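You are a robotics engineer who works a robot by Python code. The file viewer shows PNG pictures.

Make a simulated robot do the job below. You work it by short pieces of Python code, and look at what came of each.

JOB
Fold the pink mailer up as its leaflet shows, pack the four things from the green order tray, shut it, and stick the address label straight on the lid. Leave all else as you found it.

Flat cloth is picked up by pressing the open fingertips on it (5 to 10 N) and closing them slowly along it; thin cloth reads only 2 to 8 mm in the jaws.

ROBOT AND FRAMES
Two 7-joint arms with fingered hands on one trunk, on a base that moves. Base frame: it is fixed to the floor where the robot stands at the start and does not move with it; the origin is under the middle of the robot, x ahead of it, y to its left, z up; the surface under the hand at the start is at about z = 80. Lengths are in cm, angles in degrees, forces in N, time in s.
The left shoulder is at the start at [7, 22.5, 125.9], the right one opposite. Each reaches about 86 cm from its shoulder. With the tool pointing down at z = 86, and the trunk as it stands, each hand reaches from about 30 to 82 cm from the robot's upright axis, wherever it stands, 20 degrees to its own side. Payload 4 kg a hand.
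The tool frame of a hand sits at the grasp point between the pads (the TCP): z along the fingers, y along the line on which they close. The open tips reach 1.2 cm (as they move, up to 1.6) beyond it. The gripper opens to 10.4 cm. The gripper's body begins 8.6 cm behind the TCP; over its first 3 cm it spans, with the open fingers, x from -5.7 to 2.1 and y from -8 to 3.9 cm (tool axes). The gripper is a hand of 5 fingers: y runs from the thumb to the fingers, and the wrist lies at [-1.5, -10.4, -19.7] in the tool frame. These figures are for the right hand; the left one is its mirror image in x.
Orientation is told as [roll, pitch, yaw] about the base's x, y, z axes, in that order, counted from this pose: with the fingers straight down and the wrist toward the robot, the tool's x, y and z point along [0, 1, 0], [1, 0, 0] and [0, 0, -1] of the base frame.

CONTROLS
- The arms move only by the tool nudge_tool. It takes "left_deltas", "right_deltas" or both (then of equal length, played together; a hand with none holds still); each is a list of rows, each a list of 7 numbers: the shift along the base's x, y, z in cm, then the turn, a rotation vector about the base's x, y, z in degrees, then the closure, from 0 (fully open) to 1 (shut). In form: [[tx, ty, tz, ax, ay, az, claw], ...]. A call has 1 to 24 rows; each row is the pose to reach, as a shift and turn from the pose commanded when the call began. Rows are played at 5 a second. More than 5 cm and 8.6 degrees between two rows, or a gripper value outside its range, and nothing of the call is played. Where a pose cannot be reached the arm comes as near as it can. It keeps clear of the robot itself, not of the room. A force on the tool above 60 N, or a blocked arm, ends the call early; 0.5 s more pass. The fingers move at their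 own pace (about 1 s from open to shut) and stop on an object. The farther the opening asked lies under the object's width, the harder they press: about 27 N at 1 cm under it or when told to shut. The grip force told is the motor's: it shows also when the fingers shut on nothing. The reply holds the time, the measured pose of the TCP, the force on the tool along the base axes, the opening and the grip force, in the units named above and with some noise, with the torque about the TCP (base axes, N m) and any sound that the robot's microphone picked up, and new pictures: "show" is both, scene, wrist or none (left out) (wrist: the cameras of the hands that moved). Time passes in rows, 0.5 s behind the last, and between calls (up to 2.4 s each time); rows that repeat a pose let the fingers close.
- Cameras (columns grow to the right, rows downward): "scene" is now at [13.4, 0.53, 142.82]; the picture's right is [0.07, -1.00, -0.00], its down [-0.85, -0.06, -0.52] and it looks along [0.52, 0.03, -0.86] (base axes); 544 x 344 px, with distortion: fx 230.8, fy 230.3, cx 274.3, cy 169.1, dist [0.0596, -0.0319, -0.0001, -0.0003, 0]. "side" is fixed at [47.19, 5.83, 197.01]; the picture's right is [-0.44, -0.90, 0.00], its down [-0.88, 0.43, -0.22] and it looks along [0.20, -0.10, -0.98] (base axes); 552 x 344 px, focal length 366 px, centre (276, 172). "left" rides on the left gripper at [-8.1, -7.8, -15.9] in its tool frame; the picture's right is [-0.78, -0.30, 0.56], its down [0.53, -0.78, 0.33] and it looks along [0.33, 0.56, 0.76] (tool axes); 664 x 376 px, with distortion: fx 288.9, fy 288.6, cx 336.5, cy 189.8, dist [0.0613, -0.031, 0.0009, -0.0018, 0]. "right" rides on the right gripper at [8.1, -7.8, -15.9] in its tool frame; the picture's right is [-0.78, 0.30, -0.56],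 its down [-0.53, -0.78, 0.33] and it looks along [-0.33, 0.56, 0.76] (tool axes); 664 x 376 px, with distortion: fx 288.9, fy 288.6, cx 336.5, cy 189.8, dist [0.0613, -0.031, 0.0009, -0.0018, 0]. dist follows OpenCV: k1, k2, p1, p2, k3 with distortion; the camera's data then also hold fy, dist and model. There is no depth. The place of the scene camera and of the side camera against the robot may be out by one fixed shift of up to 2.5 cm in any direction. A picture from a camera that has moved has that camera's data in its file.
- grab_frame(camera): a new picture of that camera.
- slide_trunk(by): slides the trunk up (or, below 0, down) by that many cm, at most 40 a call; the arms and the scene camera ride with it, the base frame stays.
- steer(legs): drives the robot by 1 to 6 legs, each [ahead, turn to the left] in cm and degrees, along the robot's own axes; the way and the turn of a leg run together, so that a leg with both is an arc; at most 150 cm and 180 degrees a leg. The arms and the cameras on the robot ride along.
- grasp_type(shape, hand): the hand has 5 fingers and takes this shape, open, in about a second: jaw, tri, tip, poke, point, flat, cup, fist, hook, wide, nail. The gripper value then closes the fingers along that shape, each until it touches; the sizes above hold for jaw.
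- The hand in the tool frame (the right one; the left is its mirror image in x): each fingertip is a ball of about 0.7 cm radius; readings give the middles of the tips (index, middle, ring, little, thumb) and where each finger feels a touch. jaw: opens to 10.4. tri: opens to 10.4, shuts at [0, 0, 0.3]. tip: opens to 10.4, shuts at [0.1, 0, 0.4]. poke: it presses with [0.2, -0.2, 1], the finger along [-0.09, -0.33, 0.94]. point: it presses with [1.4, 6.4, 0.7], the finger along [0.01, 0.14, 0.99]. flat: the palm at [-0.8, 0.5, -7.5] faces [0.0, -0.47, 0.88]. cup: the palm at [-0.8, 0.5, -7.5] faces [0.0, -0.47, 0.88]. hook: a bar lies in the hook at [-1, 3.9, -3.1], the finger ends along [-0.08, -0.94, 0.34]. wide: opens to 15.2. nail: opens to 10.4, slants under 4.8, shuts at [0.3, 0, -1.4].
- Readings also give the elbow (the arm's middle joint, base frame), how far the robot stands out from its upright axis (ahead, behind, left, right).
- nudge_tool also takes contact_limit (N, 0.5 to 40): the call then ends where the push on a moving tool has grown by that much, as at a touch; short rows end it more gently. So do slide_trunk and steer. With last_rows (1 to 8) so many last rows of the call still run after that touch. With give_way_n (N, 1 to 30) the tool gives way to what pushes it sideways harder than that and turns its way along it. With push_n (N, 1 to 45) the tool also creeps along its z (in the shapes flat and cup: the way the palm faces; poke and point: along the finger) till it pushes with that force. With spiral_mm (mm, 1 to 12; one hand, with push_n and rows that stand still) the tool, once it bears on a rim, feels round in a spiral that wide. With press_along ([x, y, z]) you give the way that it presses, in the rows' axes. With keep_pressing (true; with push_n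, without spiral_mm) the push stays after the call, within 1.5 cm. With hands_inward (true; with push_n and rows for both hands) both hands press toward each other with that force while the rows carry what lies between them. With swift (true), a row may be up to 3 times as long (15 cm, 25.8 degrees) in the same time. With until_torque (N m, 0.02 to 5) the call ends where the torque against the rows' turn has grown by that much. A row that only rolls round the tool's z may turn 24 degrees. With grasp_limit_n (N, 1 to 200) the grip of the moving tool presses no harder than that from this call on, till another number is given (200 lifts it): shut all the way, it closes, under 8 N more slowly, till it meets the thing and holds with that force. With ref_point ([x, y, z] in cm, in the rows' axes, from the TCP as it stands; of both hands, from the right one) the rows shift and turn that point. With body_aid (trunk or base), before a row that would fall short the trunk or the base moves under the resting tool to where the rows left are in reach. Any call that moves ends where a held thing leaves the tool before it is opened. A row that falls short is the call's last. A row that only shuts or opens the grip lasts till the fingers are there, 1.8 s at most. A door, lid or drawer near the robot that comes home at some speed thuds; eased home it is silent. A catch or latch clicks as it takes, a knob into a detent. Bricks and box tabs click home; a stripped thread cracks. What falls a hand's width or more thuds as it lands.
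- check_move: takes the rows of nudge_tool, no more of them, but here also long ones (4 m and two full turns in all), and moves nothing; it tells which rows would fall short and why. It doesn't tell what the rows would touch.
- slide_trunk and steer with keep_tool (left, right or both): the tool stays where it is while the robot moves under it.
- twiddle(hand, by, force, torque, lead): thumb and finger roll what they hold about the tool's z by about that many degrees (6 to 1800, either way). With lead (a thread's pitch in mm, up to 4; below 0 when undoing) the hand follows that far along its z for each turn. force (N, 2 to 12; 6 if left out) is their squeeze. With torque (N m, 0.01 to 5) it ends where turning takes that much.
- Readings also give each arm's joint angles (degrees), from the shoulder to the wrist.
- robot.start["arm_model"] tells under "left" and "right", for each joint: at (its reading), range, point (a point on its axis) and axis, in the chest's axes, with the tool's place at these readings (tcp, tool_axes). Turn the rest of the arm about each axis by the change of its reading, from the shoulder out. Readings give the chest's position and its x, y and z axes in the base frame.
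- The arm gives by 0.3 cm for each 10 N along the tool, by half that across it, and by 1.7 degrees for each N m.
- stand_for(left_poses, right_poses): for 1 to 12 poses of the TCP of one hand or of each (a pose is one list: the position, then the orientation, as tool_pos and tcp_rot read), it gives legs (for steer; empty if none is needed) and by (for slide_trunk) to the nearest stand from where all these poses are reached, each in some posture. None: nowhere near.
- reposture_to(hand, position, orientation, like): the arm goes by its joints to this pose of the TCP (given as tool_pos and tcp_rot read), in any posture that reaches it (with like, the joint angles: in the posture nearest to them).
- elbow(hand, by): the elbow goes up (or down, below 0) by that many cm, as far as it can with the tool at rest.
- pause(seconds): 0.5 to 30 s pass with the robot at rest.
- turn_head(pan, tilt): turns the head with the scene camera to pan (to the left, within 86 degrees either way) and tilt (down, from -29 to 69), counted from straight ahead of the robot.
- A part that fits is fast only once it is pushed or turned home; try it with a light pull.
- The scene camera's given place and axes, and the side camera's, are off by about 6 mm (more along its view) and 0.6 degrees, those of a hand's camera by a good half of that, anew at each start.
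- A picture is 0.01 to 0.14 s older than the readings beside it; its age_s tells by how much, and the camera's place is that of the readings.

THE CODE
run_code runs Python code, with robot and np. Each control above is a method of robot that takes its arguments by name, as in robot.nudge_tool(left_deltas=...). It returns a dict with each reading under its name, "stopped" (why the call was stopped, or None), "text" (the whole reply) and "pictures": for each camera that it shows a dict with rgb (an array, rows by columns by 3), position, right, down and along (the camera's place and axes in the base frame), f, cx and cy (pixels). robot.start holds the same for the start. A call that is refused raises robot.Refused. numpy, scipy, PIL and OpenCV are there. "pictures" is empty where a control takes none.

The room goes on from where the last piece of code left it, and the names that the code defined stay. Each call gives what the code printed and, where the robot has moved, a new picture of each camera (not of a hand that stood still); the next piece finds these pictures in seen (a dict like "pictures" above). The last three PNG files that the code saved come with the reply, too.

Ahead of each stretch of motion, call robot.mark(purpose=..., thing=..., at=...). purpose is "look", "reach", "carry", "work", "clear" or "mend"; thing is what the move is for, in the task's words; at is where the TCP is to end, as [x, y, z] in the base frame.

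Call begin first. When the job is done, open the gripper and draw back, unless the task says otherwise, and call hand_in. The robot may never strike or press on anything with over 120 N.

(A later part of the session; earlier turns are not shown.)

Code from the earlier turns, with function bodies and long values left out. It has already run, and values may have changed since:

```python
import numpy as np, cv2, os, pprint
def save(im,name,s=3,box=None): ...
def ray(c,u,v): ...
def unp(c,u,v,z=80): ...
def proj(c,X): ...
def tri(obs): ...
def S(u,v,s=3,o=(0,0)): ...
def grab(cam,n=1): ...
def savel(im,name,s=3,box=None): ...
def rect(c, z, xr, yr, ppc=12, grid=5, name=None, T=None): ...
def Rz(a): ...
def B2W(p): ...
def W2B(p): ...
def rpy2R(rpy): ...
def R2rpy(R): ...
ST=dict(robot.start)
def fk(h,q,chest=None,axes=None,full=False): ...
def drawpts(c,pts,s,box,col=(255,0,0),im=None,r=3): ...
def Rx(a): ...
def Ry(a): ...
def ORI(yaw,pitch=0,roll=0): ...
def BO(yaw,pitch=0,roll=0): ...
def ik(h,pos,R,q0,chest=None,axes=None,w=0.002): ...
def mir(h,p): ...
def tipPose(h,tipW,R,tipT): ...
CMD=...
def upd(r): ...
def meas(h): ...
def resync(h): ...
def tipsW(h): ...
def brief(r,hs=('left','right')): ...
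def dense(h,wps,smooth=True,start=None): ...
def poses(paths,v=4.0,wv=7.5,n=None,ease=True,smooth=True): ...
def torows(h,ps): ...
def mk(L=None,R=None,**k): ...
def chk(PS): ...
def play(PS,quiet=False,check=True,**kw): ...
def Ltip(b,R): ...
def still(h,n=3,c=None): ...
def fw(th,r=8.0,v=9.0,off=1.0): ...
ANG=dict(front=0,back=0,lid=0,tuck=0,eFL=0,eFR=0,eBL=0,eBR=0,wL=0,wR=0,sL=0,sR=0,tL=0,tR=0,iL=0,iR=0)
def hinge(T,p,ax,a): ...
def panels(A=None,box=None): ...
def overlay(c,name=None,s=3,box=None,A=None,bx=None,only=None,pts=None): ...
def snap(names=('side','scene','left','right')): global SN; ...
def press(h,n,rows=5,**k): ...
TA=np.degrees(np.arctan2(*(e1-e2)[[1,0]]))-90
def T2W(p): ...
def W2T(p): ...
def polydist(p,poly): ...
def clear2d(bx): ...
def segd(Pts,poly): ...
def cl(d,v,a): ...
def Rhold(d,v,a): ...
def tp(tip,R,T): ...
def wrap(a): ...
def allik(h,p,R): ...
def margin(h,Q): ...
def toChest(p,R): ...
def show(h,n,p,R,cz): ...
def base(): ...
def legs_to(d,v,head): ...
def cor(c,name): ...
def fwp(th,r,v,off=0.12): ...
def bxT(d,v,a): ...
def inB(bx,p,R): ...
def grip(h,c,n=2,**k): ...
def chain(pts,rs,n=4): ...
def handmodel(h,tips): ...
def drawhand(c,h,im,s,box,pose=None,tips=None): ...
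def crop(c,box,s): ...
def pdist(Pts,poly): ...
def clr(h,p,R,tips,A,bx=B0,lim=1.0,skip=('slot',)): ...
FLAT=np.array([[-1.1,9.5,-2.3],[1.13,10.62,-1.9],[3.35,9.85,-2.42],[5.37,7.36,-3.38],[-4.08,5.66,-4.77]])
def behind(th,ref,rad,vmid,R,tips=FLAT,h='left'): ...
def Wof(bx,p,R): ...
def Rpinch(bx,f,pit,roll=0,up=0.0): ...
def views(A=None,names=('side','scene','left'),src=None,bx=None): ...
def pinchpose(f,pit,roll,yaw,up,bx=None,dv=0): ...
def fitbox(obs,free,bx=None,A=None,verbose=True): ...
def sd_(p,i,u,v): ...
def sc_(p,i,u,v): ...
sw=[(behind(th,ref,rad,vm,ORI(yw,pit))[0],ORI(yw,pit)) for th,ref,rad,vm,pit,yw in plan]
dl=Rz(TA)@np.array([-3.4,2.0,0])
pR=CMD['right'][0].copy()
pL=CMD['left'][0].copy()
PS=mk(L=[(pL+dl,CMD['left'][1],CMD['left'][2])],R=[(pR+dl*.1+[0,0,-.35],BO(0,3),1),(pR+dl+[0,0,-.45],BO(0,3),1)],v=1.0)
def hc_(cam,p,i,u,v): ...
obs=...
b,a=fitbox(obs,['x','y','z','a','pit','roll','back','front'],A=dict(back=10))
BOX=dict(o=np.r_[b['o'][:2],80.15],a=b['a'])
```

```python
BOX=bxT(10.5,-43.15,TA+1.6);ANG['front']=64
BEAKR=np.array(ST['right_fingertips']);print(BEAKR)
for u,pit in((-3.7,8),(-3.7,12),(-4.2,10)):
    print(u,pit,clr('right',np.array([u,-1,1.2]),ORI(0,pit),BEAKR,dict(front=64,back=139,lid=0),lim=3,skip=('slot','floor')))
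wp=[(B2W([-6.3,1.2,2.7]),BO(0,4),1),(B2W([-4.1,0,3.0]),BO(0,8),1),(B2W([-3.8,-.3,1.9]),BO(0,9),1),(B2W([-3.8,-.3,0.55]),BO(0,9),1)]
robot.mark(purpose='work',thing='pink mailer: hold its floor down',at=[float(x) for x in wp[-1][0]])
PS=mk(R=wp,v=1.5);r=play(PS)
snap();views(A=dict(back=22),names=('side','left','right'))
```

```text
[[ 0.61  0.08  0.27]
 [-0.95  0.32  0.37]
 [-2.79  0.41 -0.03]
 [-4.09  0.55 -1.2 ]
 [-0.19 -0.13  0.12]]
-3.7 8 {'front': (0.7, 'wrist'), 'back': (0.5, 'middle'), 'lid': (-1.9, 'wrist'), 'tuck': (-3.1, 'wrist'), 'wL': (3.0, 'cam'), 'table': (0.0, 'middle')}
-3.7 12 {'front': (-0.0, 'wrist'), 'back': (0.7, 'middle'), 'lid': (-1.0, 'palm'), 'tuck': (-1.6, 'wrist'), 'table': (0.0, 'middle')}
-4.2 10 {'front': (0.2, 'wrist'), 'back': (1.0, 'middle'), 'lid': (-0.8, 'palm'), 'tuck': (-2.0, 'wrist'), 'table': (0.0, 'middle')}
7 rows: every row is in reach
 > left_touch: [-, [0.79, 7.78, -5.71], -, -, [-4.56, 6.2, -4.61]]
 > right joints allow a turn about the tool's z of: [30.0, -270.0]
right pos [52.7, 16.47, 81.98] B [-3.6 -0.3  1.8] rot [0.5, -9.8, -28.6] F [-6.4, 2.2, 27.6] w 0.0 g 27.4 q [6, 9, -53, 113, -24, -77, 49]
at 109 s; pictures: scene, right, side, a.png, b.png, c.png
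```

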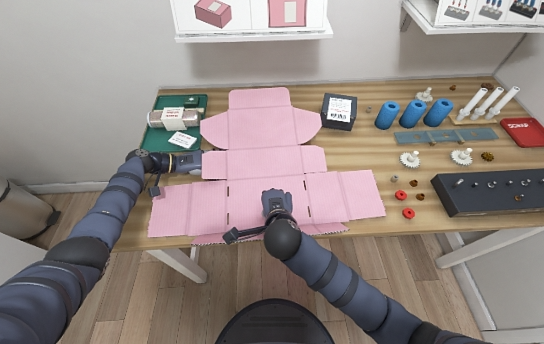

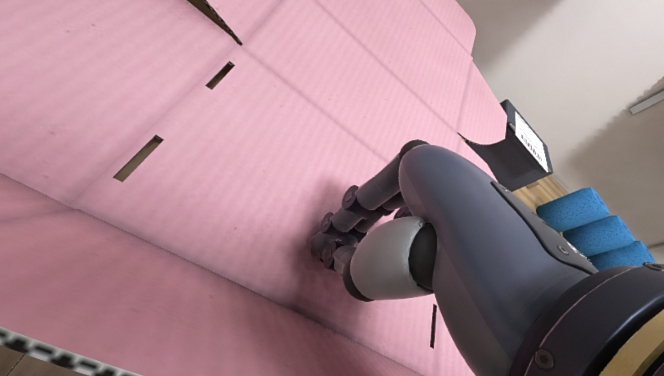

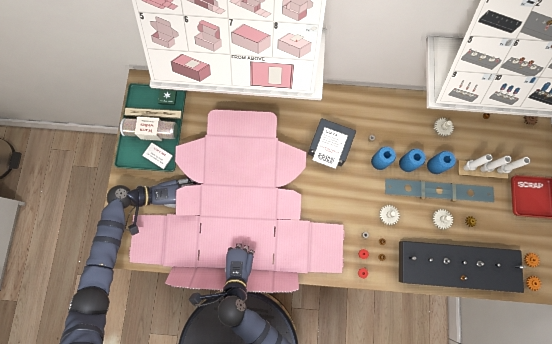

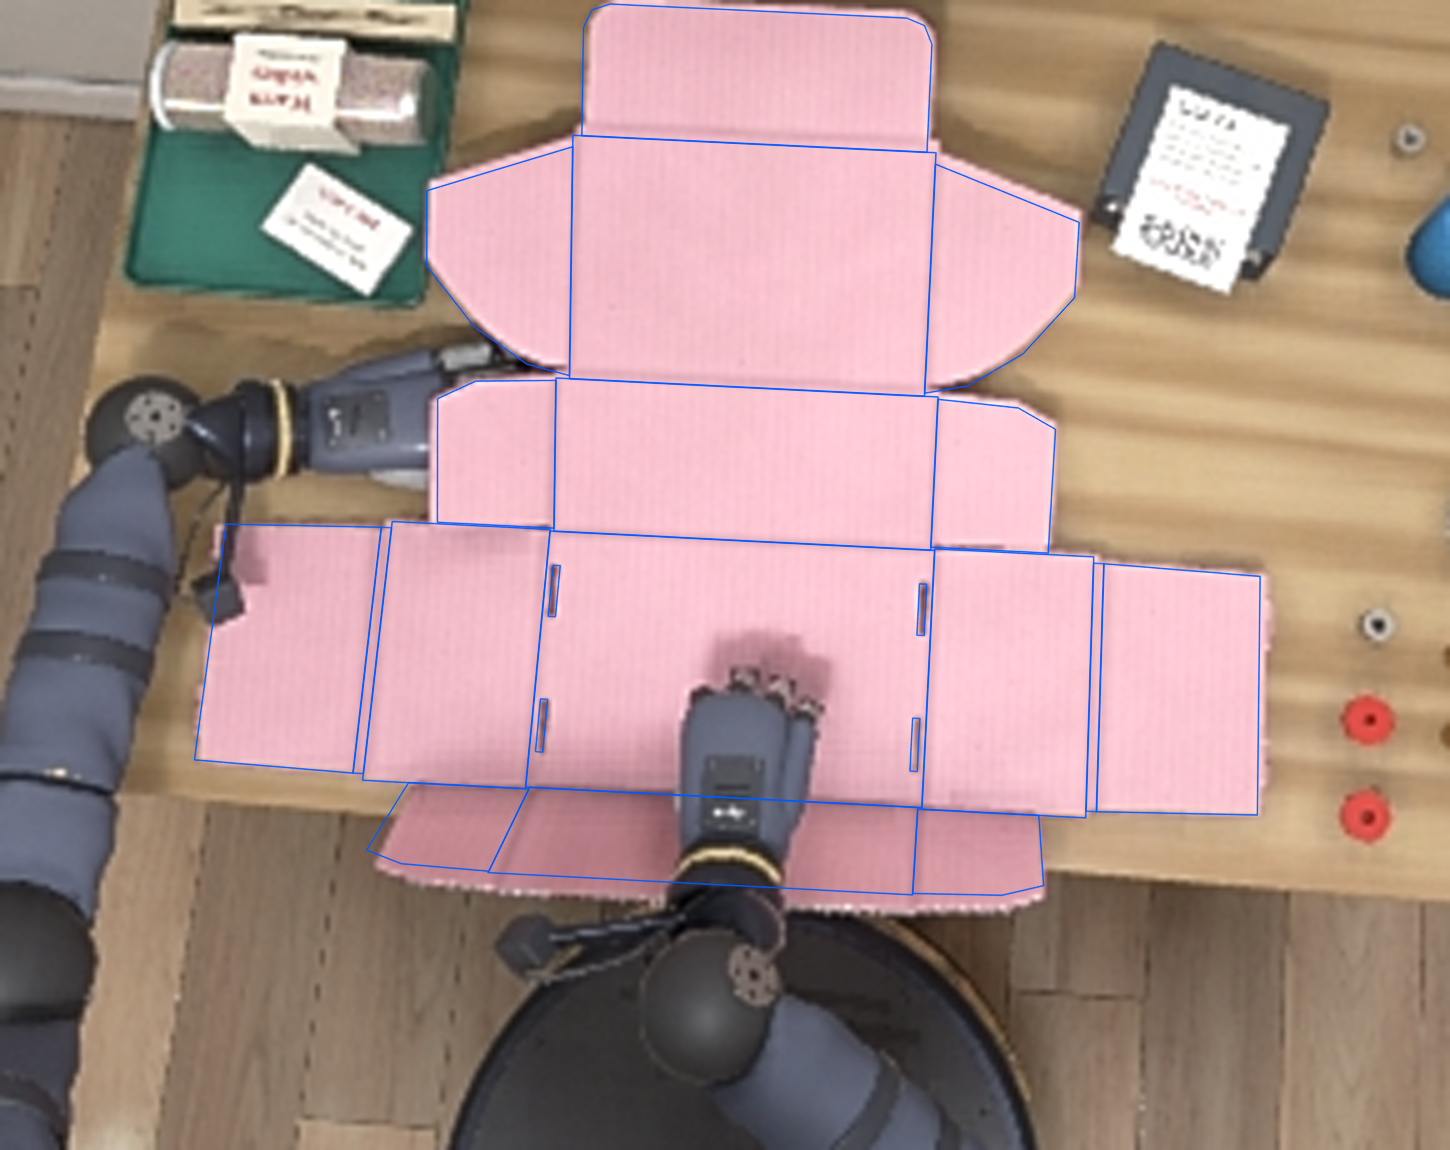

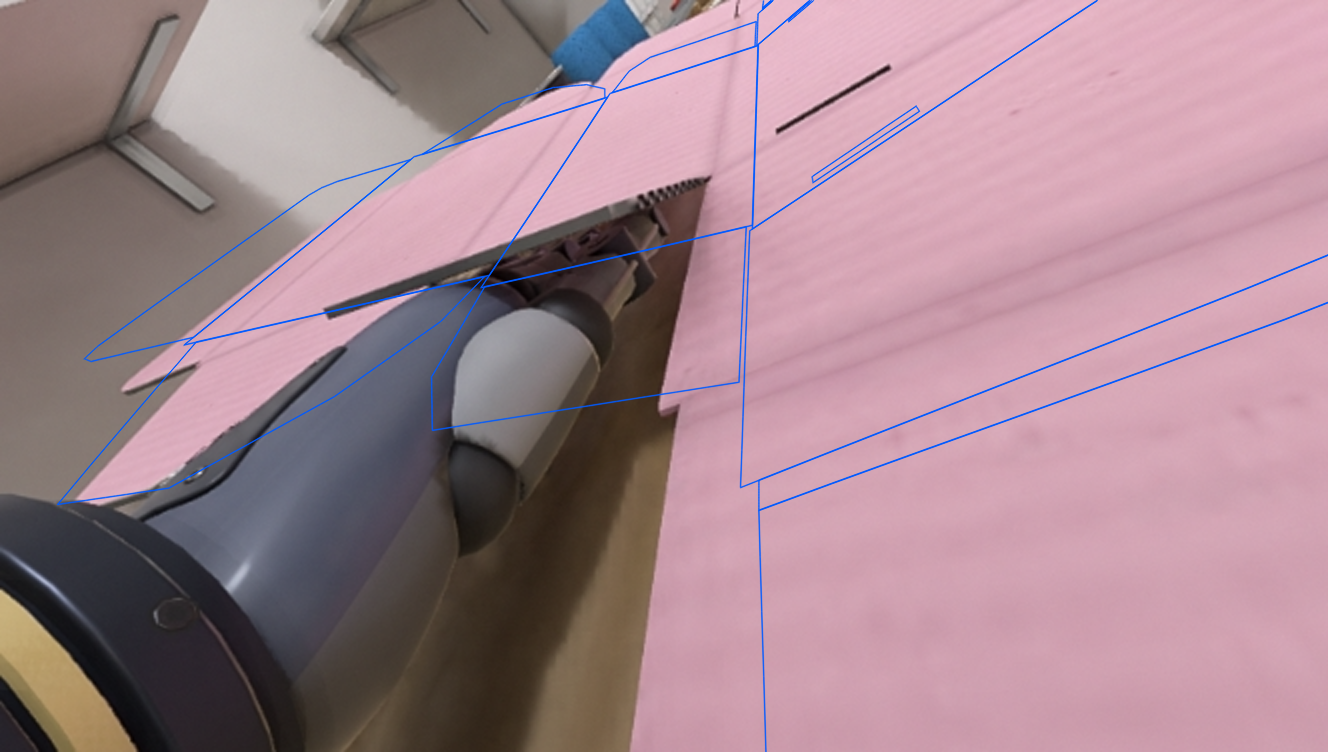

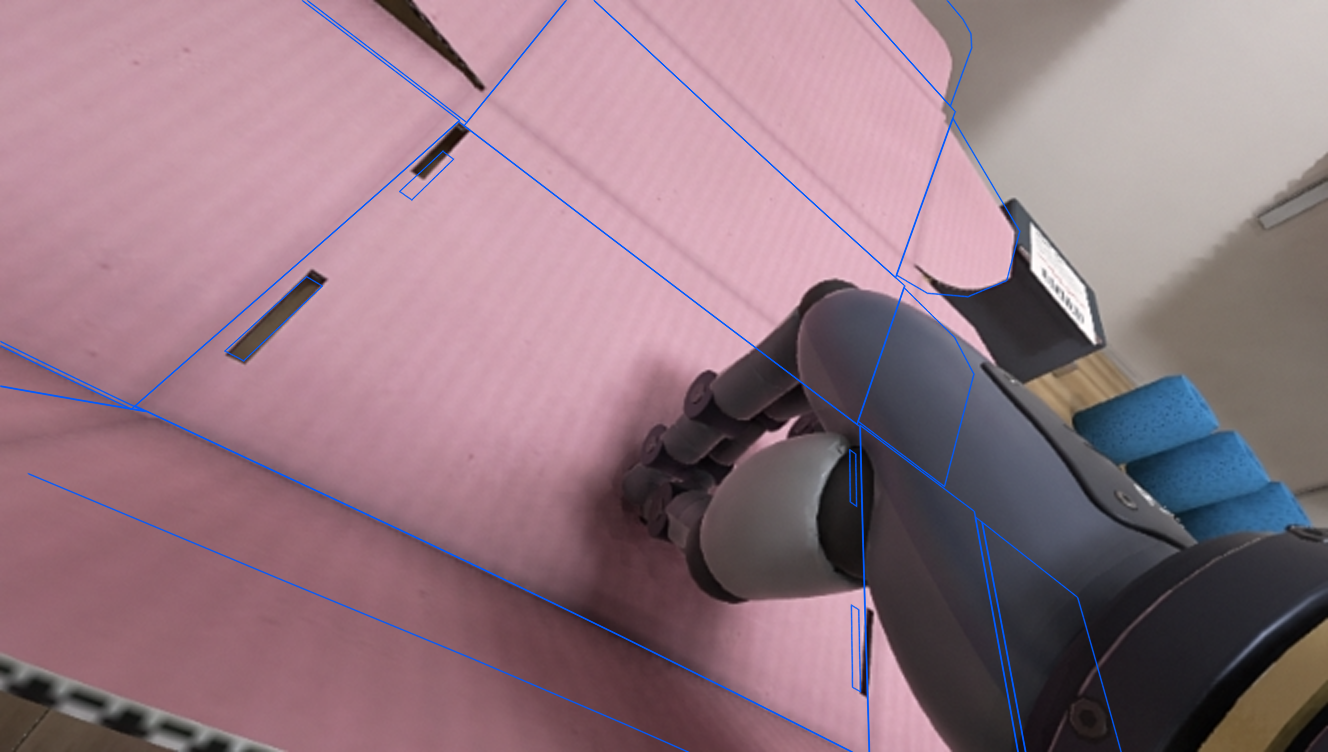

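```python
print(ST['left_wrist_force'],ST['left_moment'])
wpL=[(*inB(BOX,[17.2,16.2,-4.1],ORI(-76,25)),0)]+[(*inB(BOX,*x),0) for x in sw[1:7]]
print(CMD['left'][2])
PS=mk(L=wpL,v=2.5,wv=5);chk(PS)
def wallang(p,R,tips=FLAT,h='left'):
    M,Lb=handmodel(h,tips);W=M[:,:3]@R.T+p;m=np.abs(W[:,1])<12.2
    rr=np.hypot(W[:,0]-7.9,W[:,2]-.25);an=np.degrees(np.arctan2(W[:,2]-.25,W[:,0]-7.9)+np.arcsin(np.clip((M[:,3]+.25)/rr,0,1)))
    an[~m]=-99;i=an.argmax();return round(an[i]),str(Lb[i]),round(rr[i],1),round(W[i,1],1)
for p,R,c in PS['left']:
    pb,Rb=W2B(p),Rz(-BOX['a'])@R;w=wallang(pb,Rb)
    print(pb.round(1),w,clr('left',pb,Rb,FLAT,dict(back=w[0]),lim=.6))
```

```text
[2.5, 0.7, -8.0] [0.09, -0.06, -0.02]
0.0
11 rows: every row is in reach
[15.3 17.1 -4.1] (28, 'index', np.float64(8.0), np.float64(11.8)) {'back': (-0.1, 'index'), 'eBL': (-1.8, 'palm'), 'table': (0.5, 'thumb')}
[17.3 16.  -4.1] (30, 'thumb', np.float64(6.6), np.float64(11.8)) {'back': (0.1, 'thumb'), 'eBL': (-0.9, 'palm'), 'table': (0.5, 'thumb')}
[18.3 14.  -3.4] (31, 'thumb', np.float64(7.7), np.float64(9.9)) {'back': (0.1, 'thumb'), 'eBL': (-0.8, 'palm'), 'wL': (0.2, 'palm')}
[18.6 12.7 -2.2] (38, 'thumb', np.float64(8.5), np.float64(8.8)) {'back': (0.1, 'thumb'), 'eBL': (-0.2, 'palm'), 'wL': (-0.0, 'palm')}
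[17.9 12.3 -1. ] (48, 'thumb', np.float64(8.3), np.float64(8.7)) {'back': (0.1, 'thumb'), 'eBL': (0.5, 'palm'), 'wL': (0.5, 'palm')}
[17.  12.3  0.1] (59, 'thumb', np.float64(8.3), np.float64(8.8)) {'back': (0.1, 'thumb')}
[15.2 12.6  1.4] (74, 'thumb', np.float64(8.3), np.float64(9.0)) {'back': (0.0, 'thumb')}
[13.1 13.   2.3] (91, 'thumb', np.float64(8.4), np.float64(9.1)) {'back': (0.2, 'thumb')}
[11.  13.4  2.5] (105, 'thumb', np.float64(8.3), np.float64(9.0)) {'back': (0.1, 'thumb')}
[ 9.5 13.7  2.5] (116, 'thumb', np.float64(8.3), np.float64(8.9)) {'back': (0.2, 'thumb')}
[ 8.9 13.8  2.5] (120, 'thumb', np.float64(8.4), np.float64(8.8)) {'back': (0.1, 'thumb')}
at 109 s; pictures: scene, side
```

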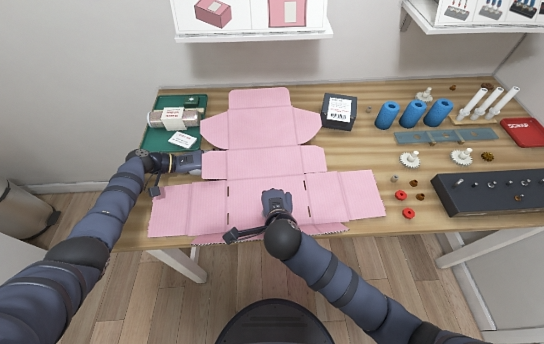

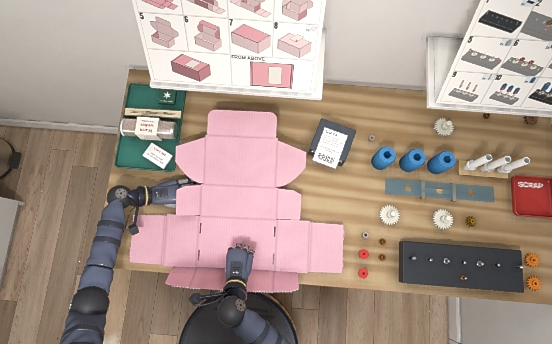

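```python
robot.mark(purpose='work',thing='pink mailer: fold the back wall up',at=[float(x) for x in wpL[-1][0]])
PS=mk(L=wpL,v=2.0,wv=5)
N=len(PS['left']);p0=CMD['right'][0].copy()
PS['right']=[(p0+[0,0,-.45*min(1,(i+1)/5)],CMD['right'][1],1) for i in range(N)]
r=play(PS)
snap();views(A=dict(back=120),names=('side','left','scene'))
```

```text
12 rows: every row is in reach
 > left_touch: [-, -, -, -, [-5.18, 5.77, -4.03]]
 > left joints allow a turn about the tool's z of: [120.0, -160.0]
 > right joints allow a turn about the tool's z of: [30.0, -270.0]
left pos [70.14, 22.98, 83.03] B [ 8.5 13.8  2.9] rot [0.2, -8.1, -120.5] F [0.3, -1.4, 1.4] w 0.0 g 0.0 q [31, 30, -28, 78, 81, -78, -72]
right pos [52.67, 16.33, 81.36] B [-3.6 -0.4  1.2] rot [0.2, -9.7, -28.5] F [-5.1, 0.1, 25.7] w 0.0 g 27.0 q [6, 9, -53, 111, -24, -76, 49]
at 112 s; pictures: scene, right, left, side, a.png, b.png, c.png
```

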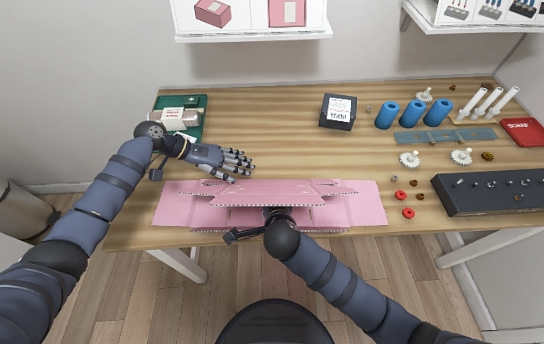

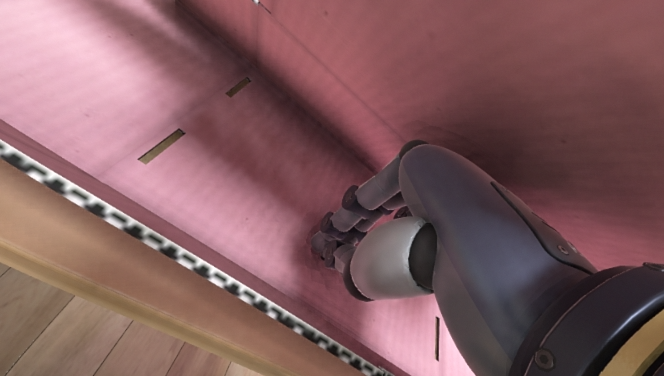

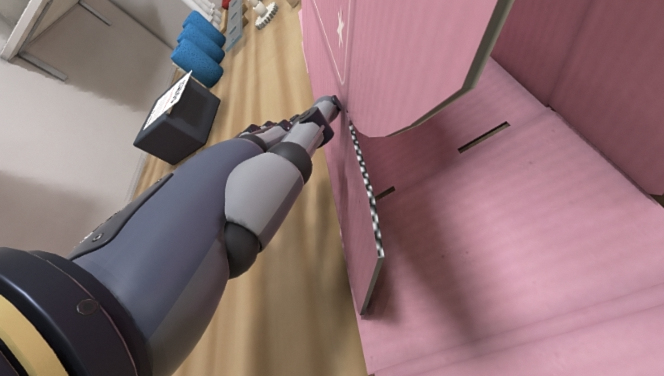

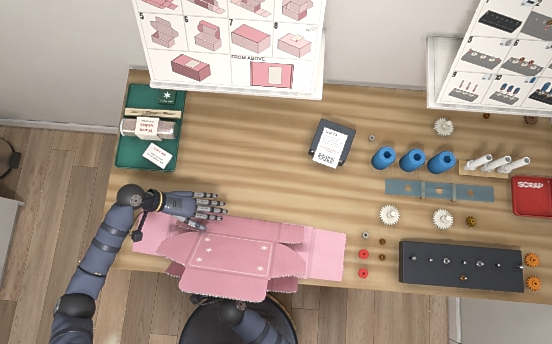

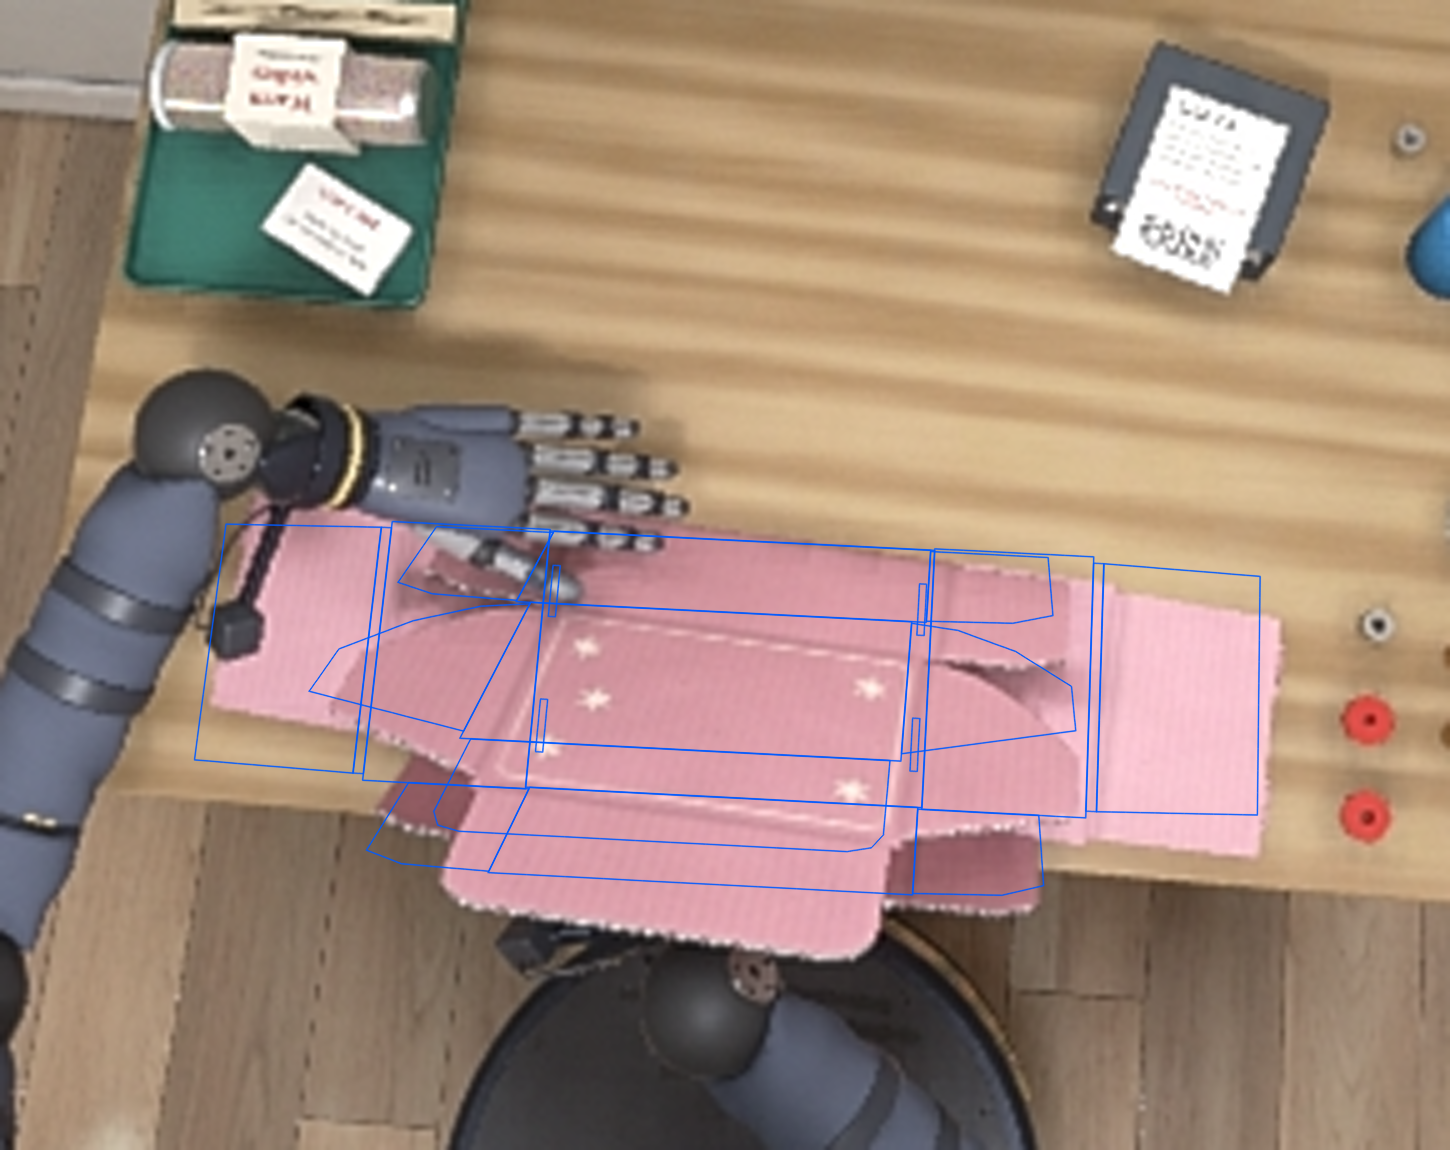

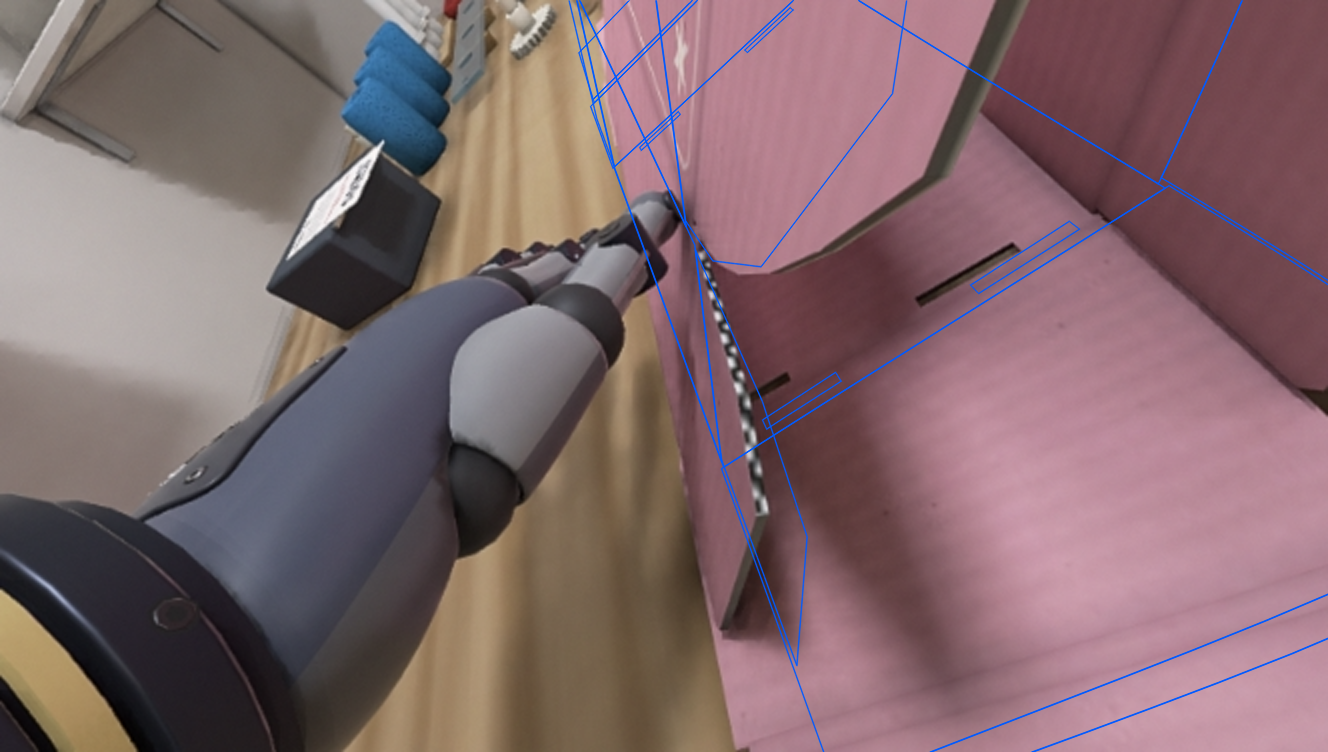

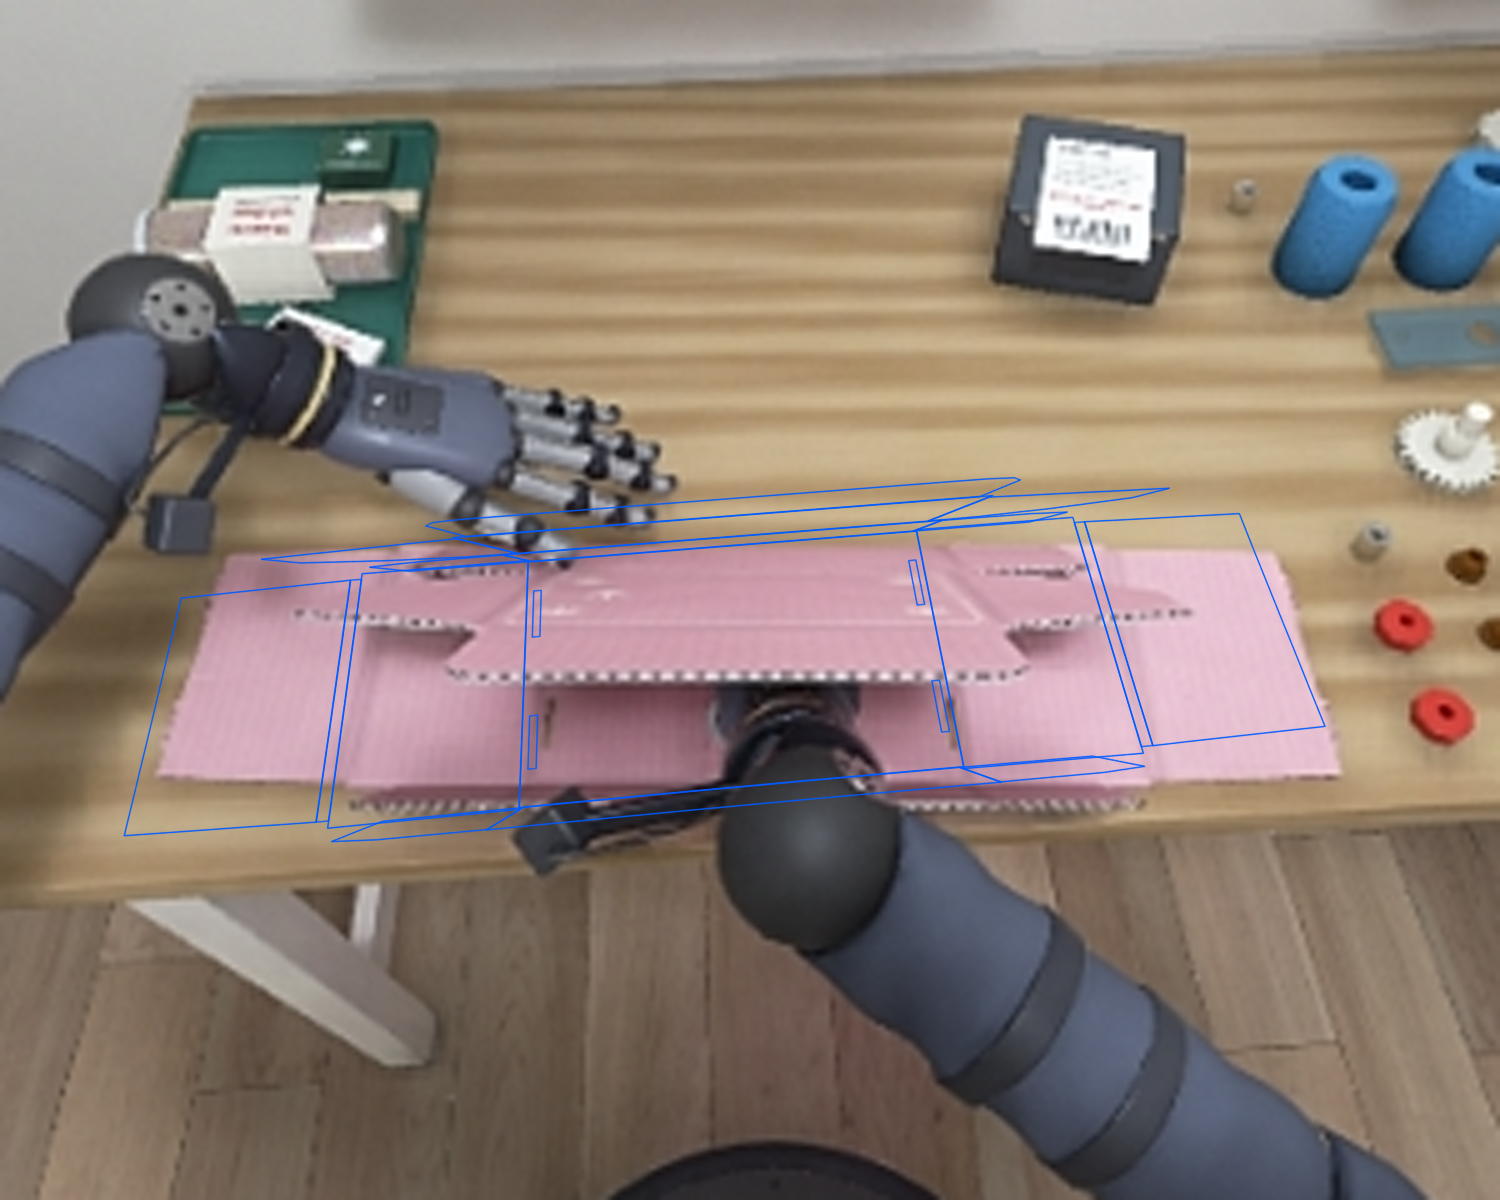

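```python
obs=[sd_('iL',1,209,704),sd_('iR',1,1257,856),sd_('iR',2,1280,620),sc_('iL',1,159,777),sc_('iL',2,228,556),sc_('iR',1,1339,775),sc_('iR',2,1273,550),
sc_('slotLf','c',549,723),hc_('left','slotLf','c',967,274),('right','slotLf','c',162,146),('right','slotLb','c',238,88),
sc_('eFL',2,350,803),sc_('eFR',2,1146,803),sd_('eFL',2,378,812),sd_('eFR',2,1040,903),
sc_('wL',4,297,614),sc_('wR',4,1193,612),sd_('wL',4,331,716),sd_('wR',4,1079,823),hc_('left','eBL',1,724,630),hc_('left','eBL',2,766,515)]
b,a=fitbox(obs,['x','y','a','back','front','lid'],A=dict(back=125))
BOX=b;ANG.update(front=a['front'])
pb,Rb=W2B(meas('left')[0]),Rz(-BOX['a'])@meas('left')[1];print(pb,R2rpy(Rb),wallang(pb,Rb),W2B(tipsW('left')).round(1))
pr,Rr=W2B(meas('right')[0]),Rz(-BOX['a'])@meas('right')[1];print(pr,R2rpy(Rr))
for th in(127,132,136,140,143): print(th,clr('right',pr,Rr,BEAKR,dict(back=th),lim=1.5,skip=('slot','floor')))
for th in(133,138,142): print(th,behind(th,4,8.2,4,ORI(-90,5)))
```

```text
T [ 10.79 -44.16   0.15] yaw-TA -3.5 {} {'back': np.float64(129.3), 'front': np.float64(63.6), 'lid': np.float64(3.9)} res [0.2 0.3 0.2 0.7 0.5 0.5 0.3 0.3 0.2 0.5 0.5 0.6 0.4 0.4 0.5 0.4 0.2 0.1 0.2 0.1 0.1]
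[ 6.89 15.53  2.88] [  0.2   -8.1  -86.59] (127, 'thumb', np.float64(9.4), np.float64(10.2)) [[ 6.1  6.6  6.3]
 [ 8.5  5.4  6.2]
 [10.8  6.3  6.6]
 [12.7  8.8  7.7]
 [ 2.6 10.5  8.2]]
[-3.9   0.27  1.21] [ 0.2  -9.7   5.41]
127 {'front': (0.4, 'wrist'), 'table': (0.0, 'middle')}
132 {'front': (0.4, 'wrist'), 'lid': (0.4, 'palm'), 'tuck': (1.3, 'wrist'), 'table': (0.0, 'middle')}
136 {'front': (0.4, 'wrist'), 'back': (1.1, 'middle'), 'lid': (-0.6, 'palm'), 'tuck': (-0.8, 'wrist'), 'table': (0.0, 'middle')}
140 {'front': (0.4, 'wrist'), 'back': (0.5, 'middle'), 'lid': (-1.8, 'wrist'), 'tuck': (-3.0, 'wrist'), 'table': (0.0, 'middle')}
143 {'front': (0.4, 'wrist'), 'back': (0.1, 'middle'), 'lid': (-2.9, 'wrist'), 'tuck': (-4.7, 'wrist'), 'table': (0.0, 'middle')}
133 (array([ 7.17, 14.41,  1.73]), np.str_('thumb'))
138 (array([ 6.6 , 14.41,  1.28]), np.str_('thumb'))
142 (array([ 6.17, 14.41,  0.89]), np.str_('thumb'))
at 112 s; pictures: none, as the robot has not moved
```

```python
wp=[(*inB(BOX,[6.7,14.6,1.7],ORI(-88,6)),0),(*inB(BOX,[6.1,14.3,0.55],ORI(-89,5)),0)]
robot.mark(purpose='work',thing='pink mailer: crease the back wall',at=[float(x) for x in wp[-1][0]])
r=play(mk(L=wp,v=.7),contact_limit=9)
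brief(r,['right'])
snap();views(A=dict(back=141,lid=-8),names=('side','left','right'))
pb,Rb=W2B(meas('left')[0]),Rz(-BOX['a'])@meas('left')[1];print(wallang(pb,Rb))
```

```text
6 rows: every row is in reach
STOPPED: stopped in row 6 (left hand): the force on the tool changed by as much as was asked; the commanded pose now lies on the row's line, as far along as the tool got
 > left_touch: [-, -, -, -, [-4.37, 5.95, -4.05]]
 > right_touch: [-, [-1.09, 4.06, -8.32], -, -, -]
 > left joints allow a turn about the tool's z of: [120.0, -150.0]
 > stopped in row 6 (left hand): the force on the tool changed by as much as was asked; the commanded pose now lies on the row's line, as far along as the tool got
left pos [68.95, 22.2, 81.81] B [ 6.3 14.2  1.7] rot [-0.7, -6.4, -122.0] F [2.0, -3.5, 6.1] w 0.0 g 0.1 q [31, 28, -31, 77, 79, -79, -71]
STOPPED: stopped in row 6 (left hand): the force on the tool changed by as much as was asked; the commanded pose now lies on the row's line, as far along as the tool got
 > left_touch: [-, -, -, -, [-4.37, 5.95, -4.05]]
 > right_touch: [-, [-1.09, 4.06, -8.32], -, -, -]
 > left joints allow a turn about the tool's z of: [120.0, -150.0]
 > stopped in row 6 (left hand): the force on the tool changed by as much as was asked; the commanded pose now lies on the row's line, as far along as the tool got
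right pos [52.88, 16.29, 81.43] B [-3.7  0.4  1.3] rot [0.1, -10.4, -28.5] F [0.5, 1.5, 2.1] w 0.0 g 27.2 q [6, 9, -53, 112, -25, -76, 49]
(135, 'thumb', np.float64(8.7), np.float64(8.8))
at 114 s; pictures: scene, left, side, a.png, b.png, c.png
```

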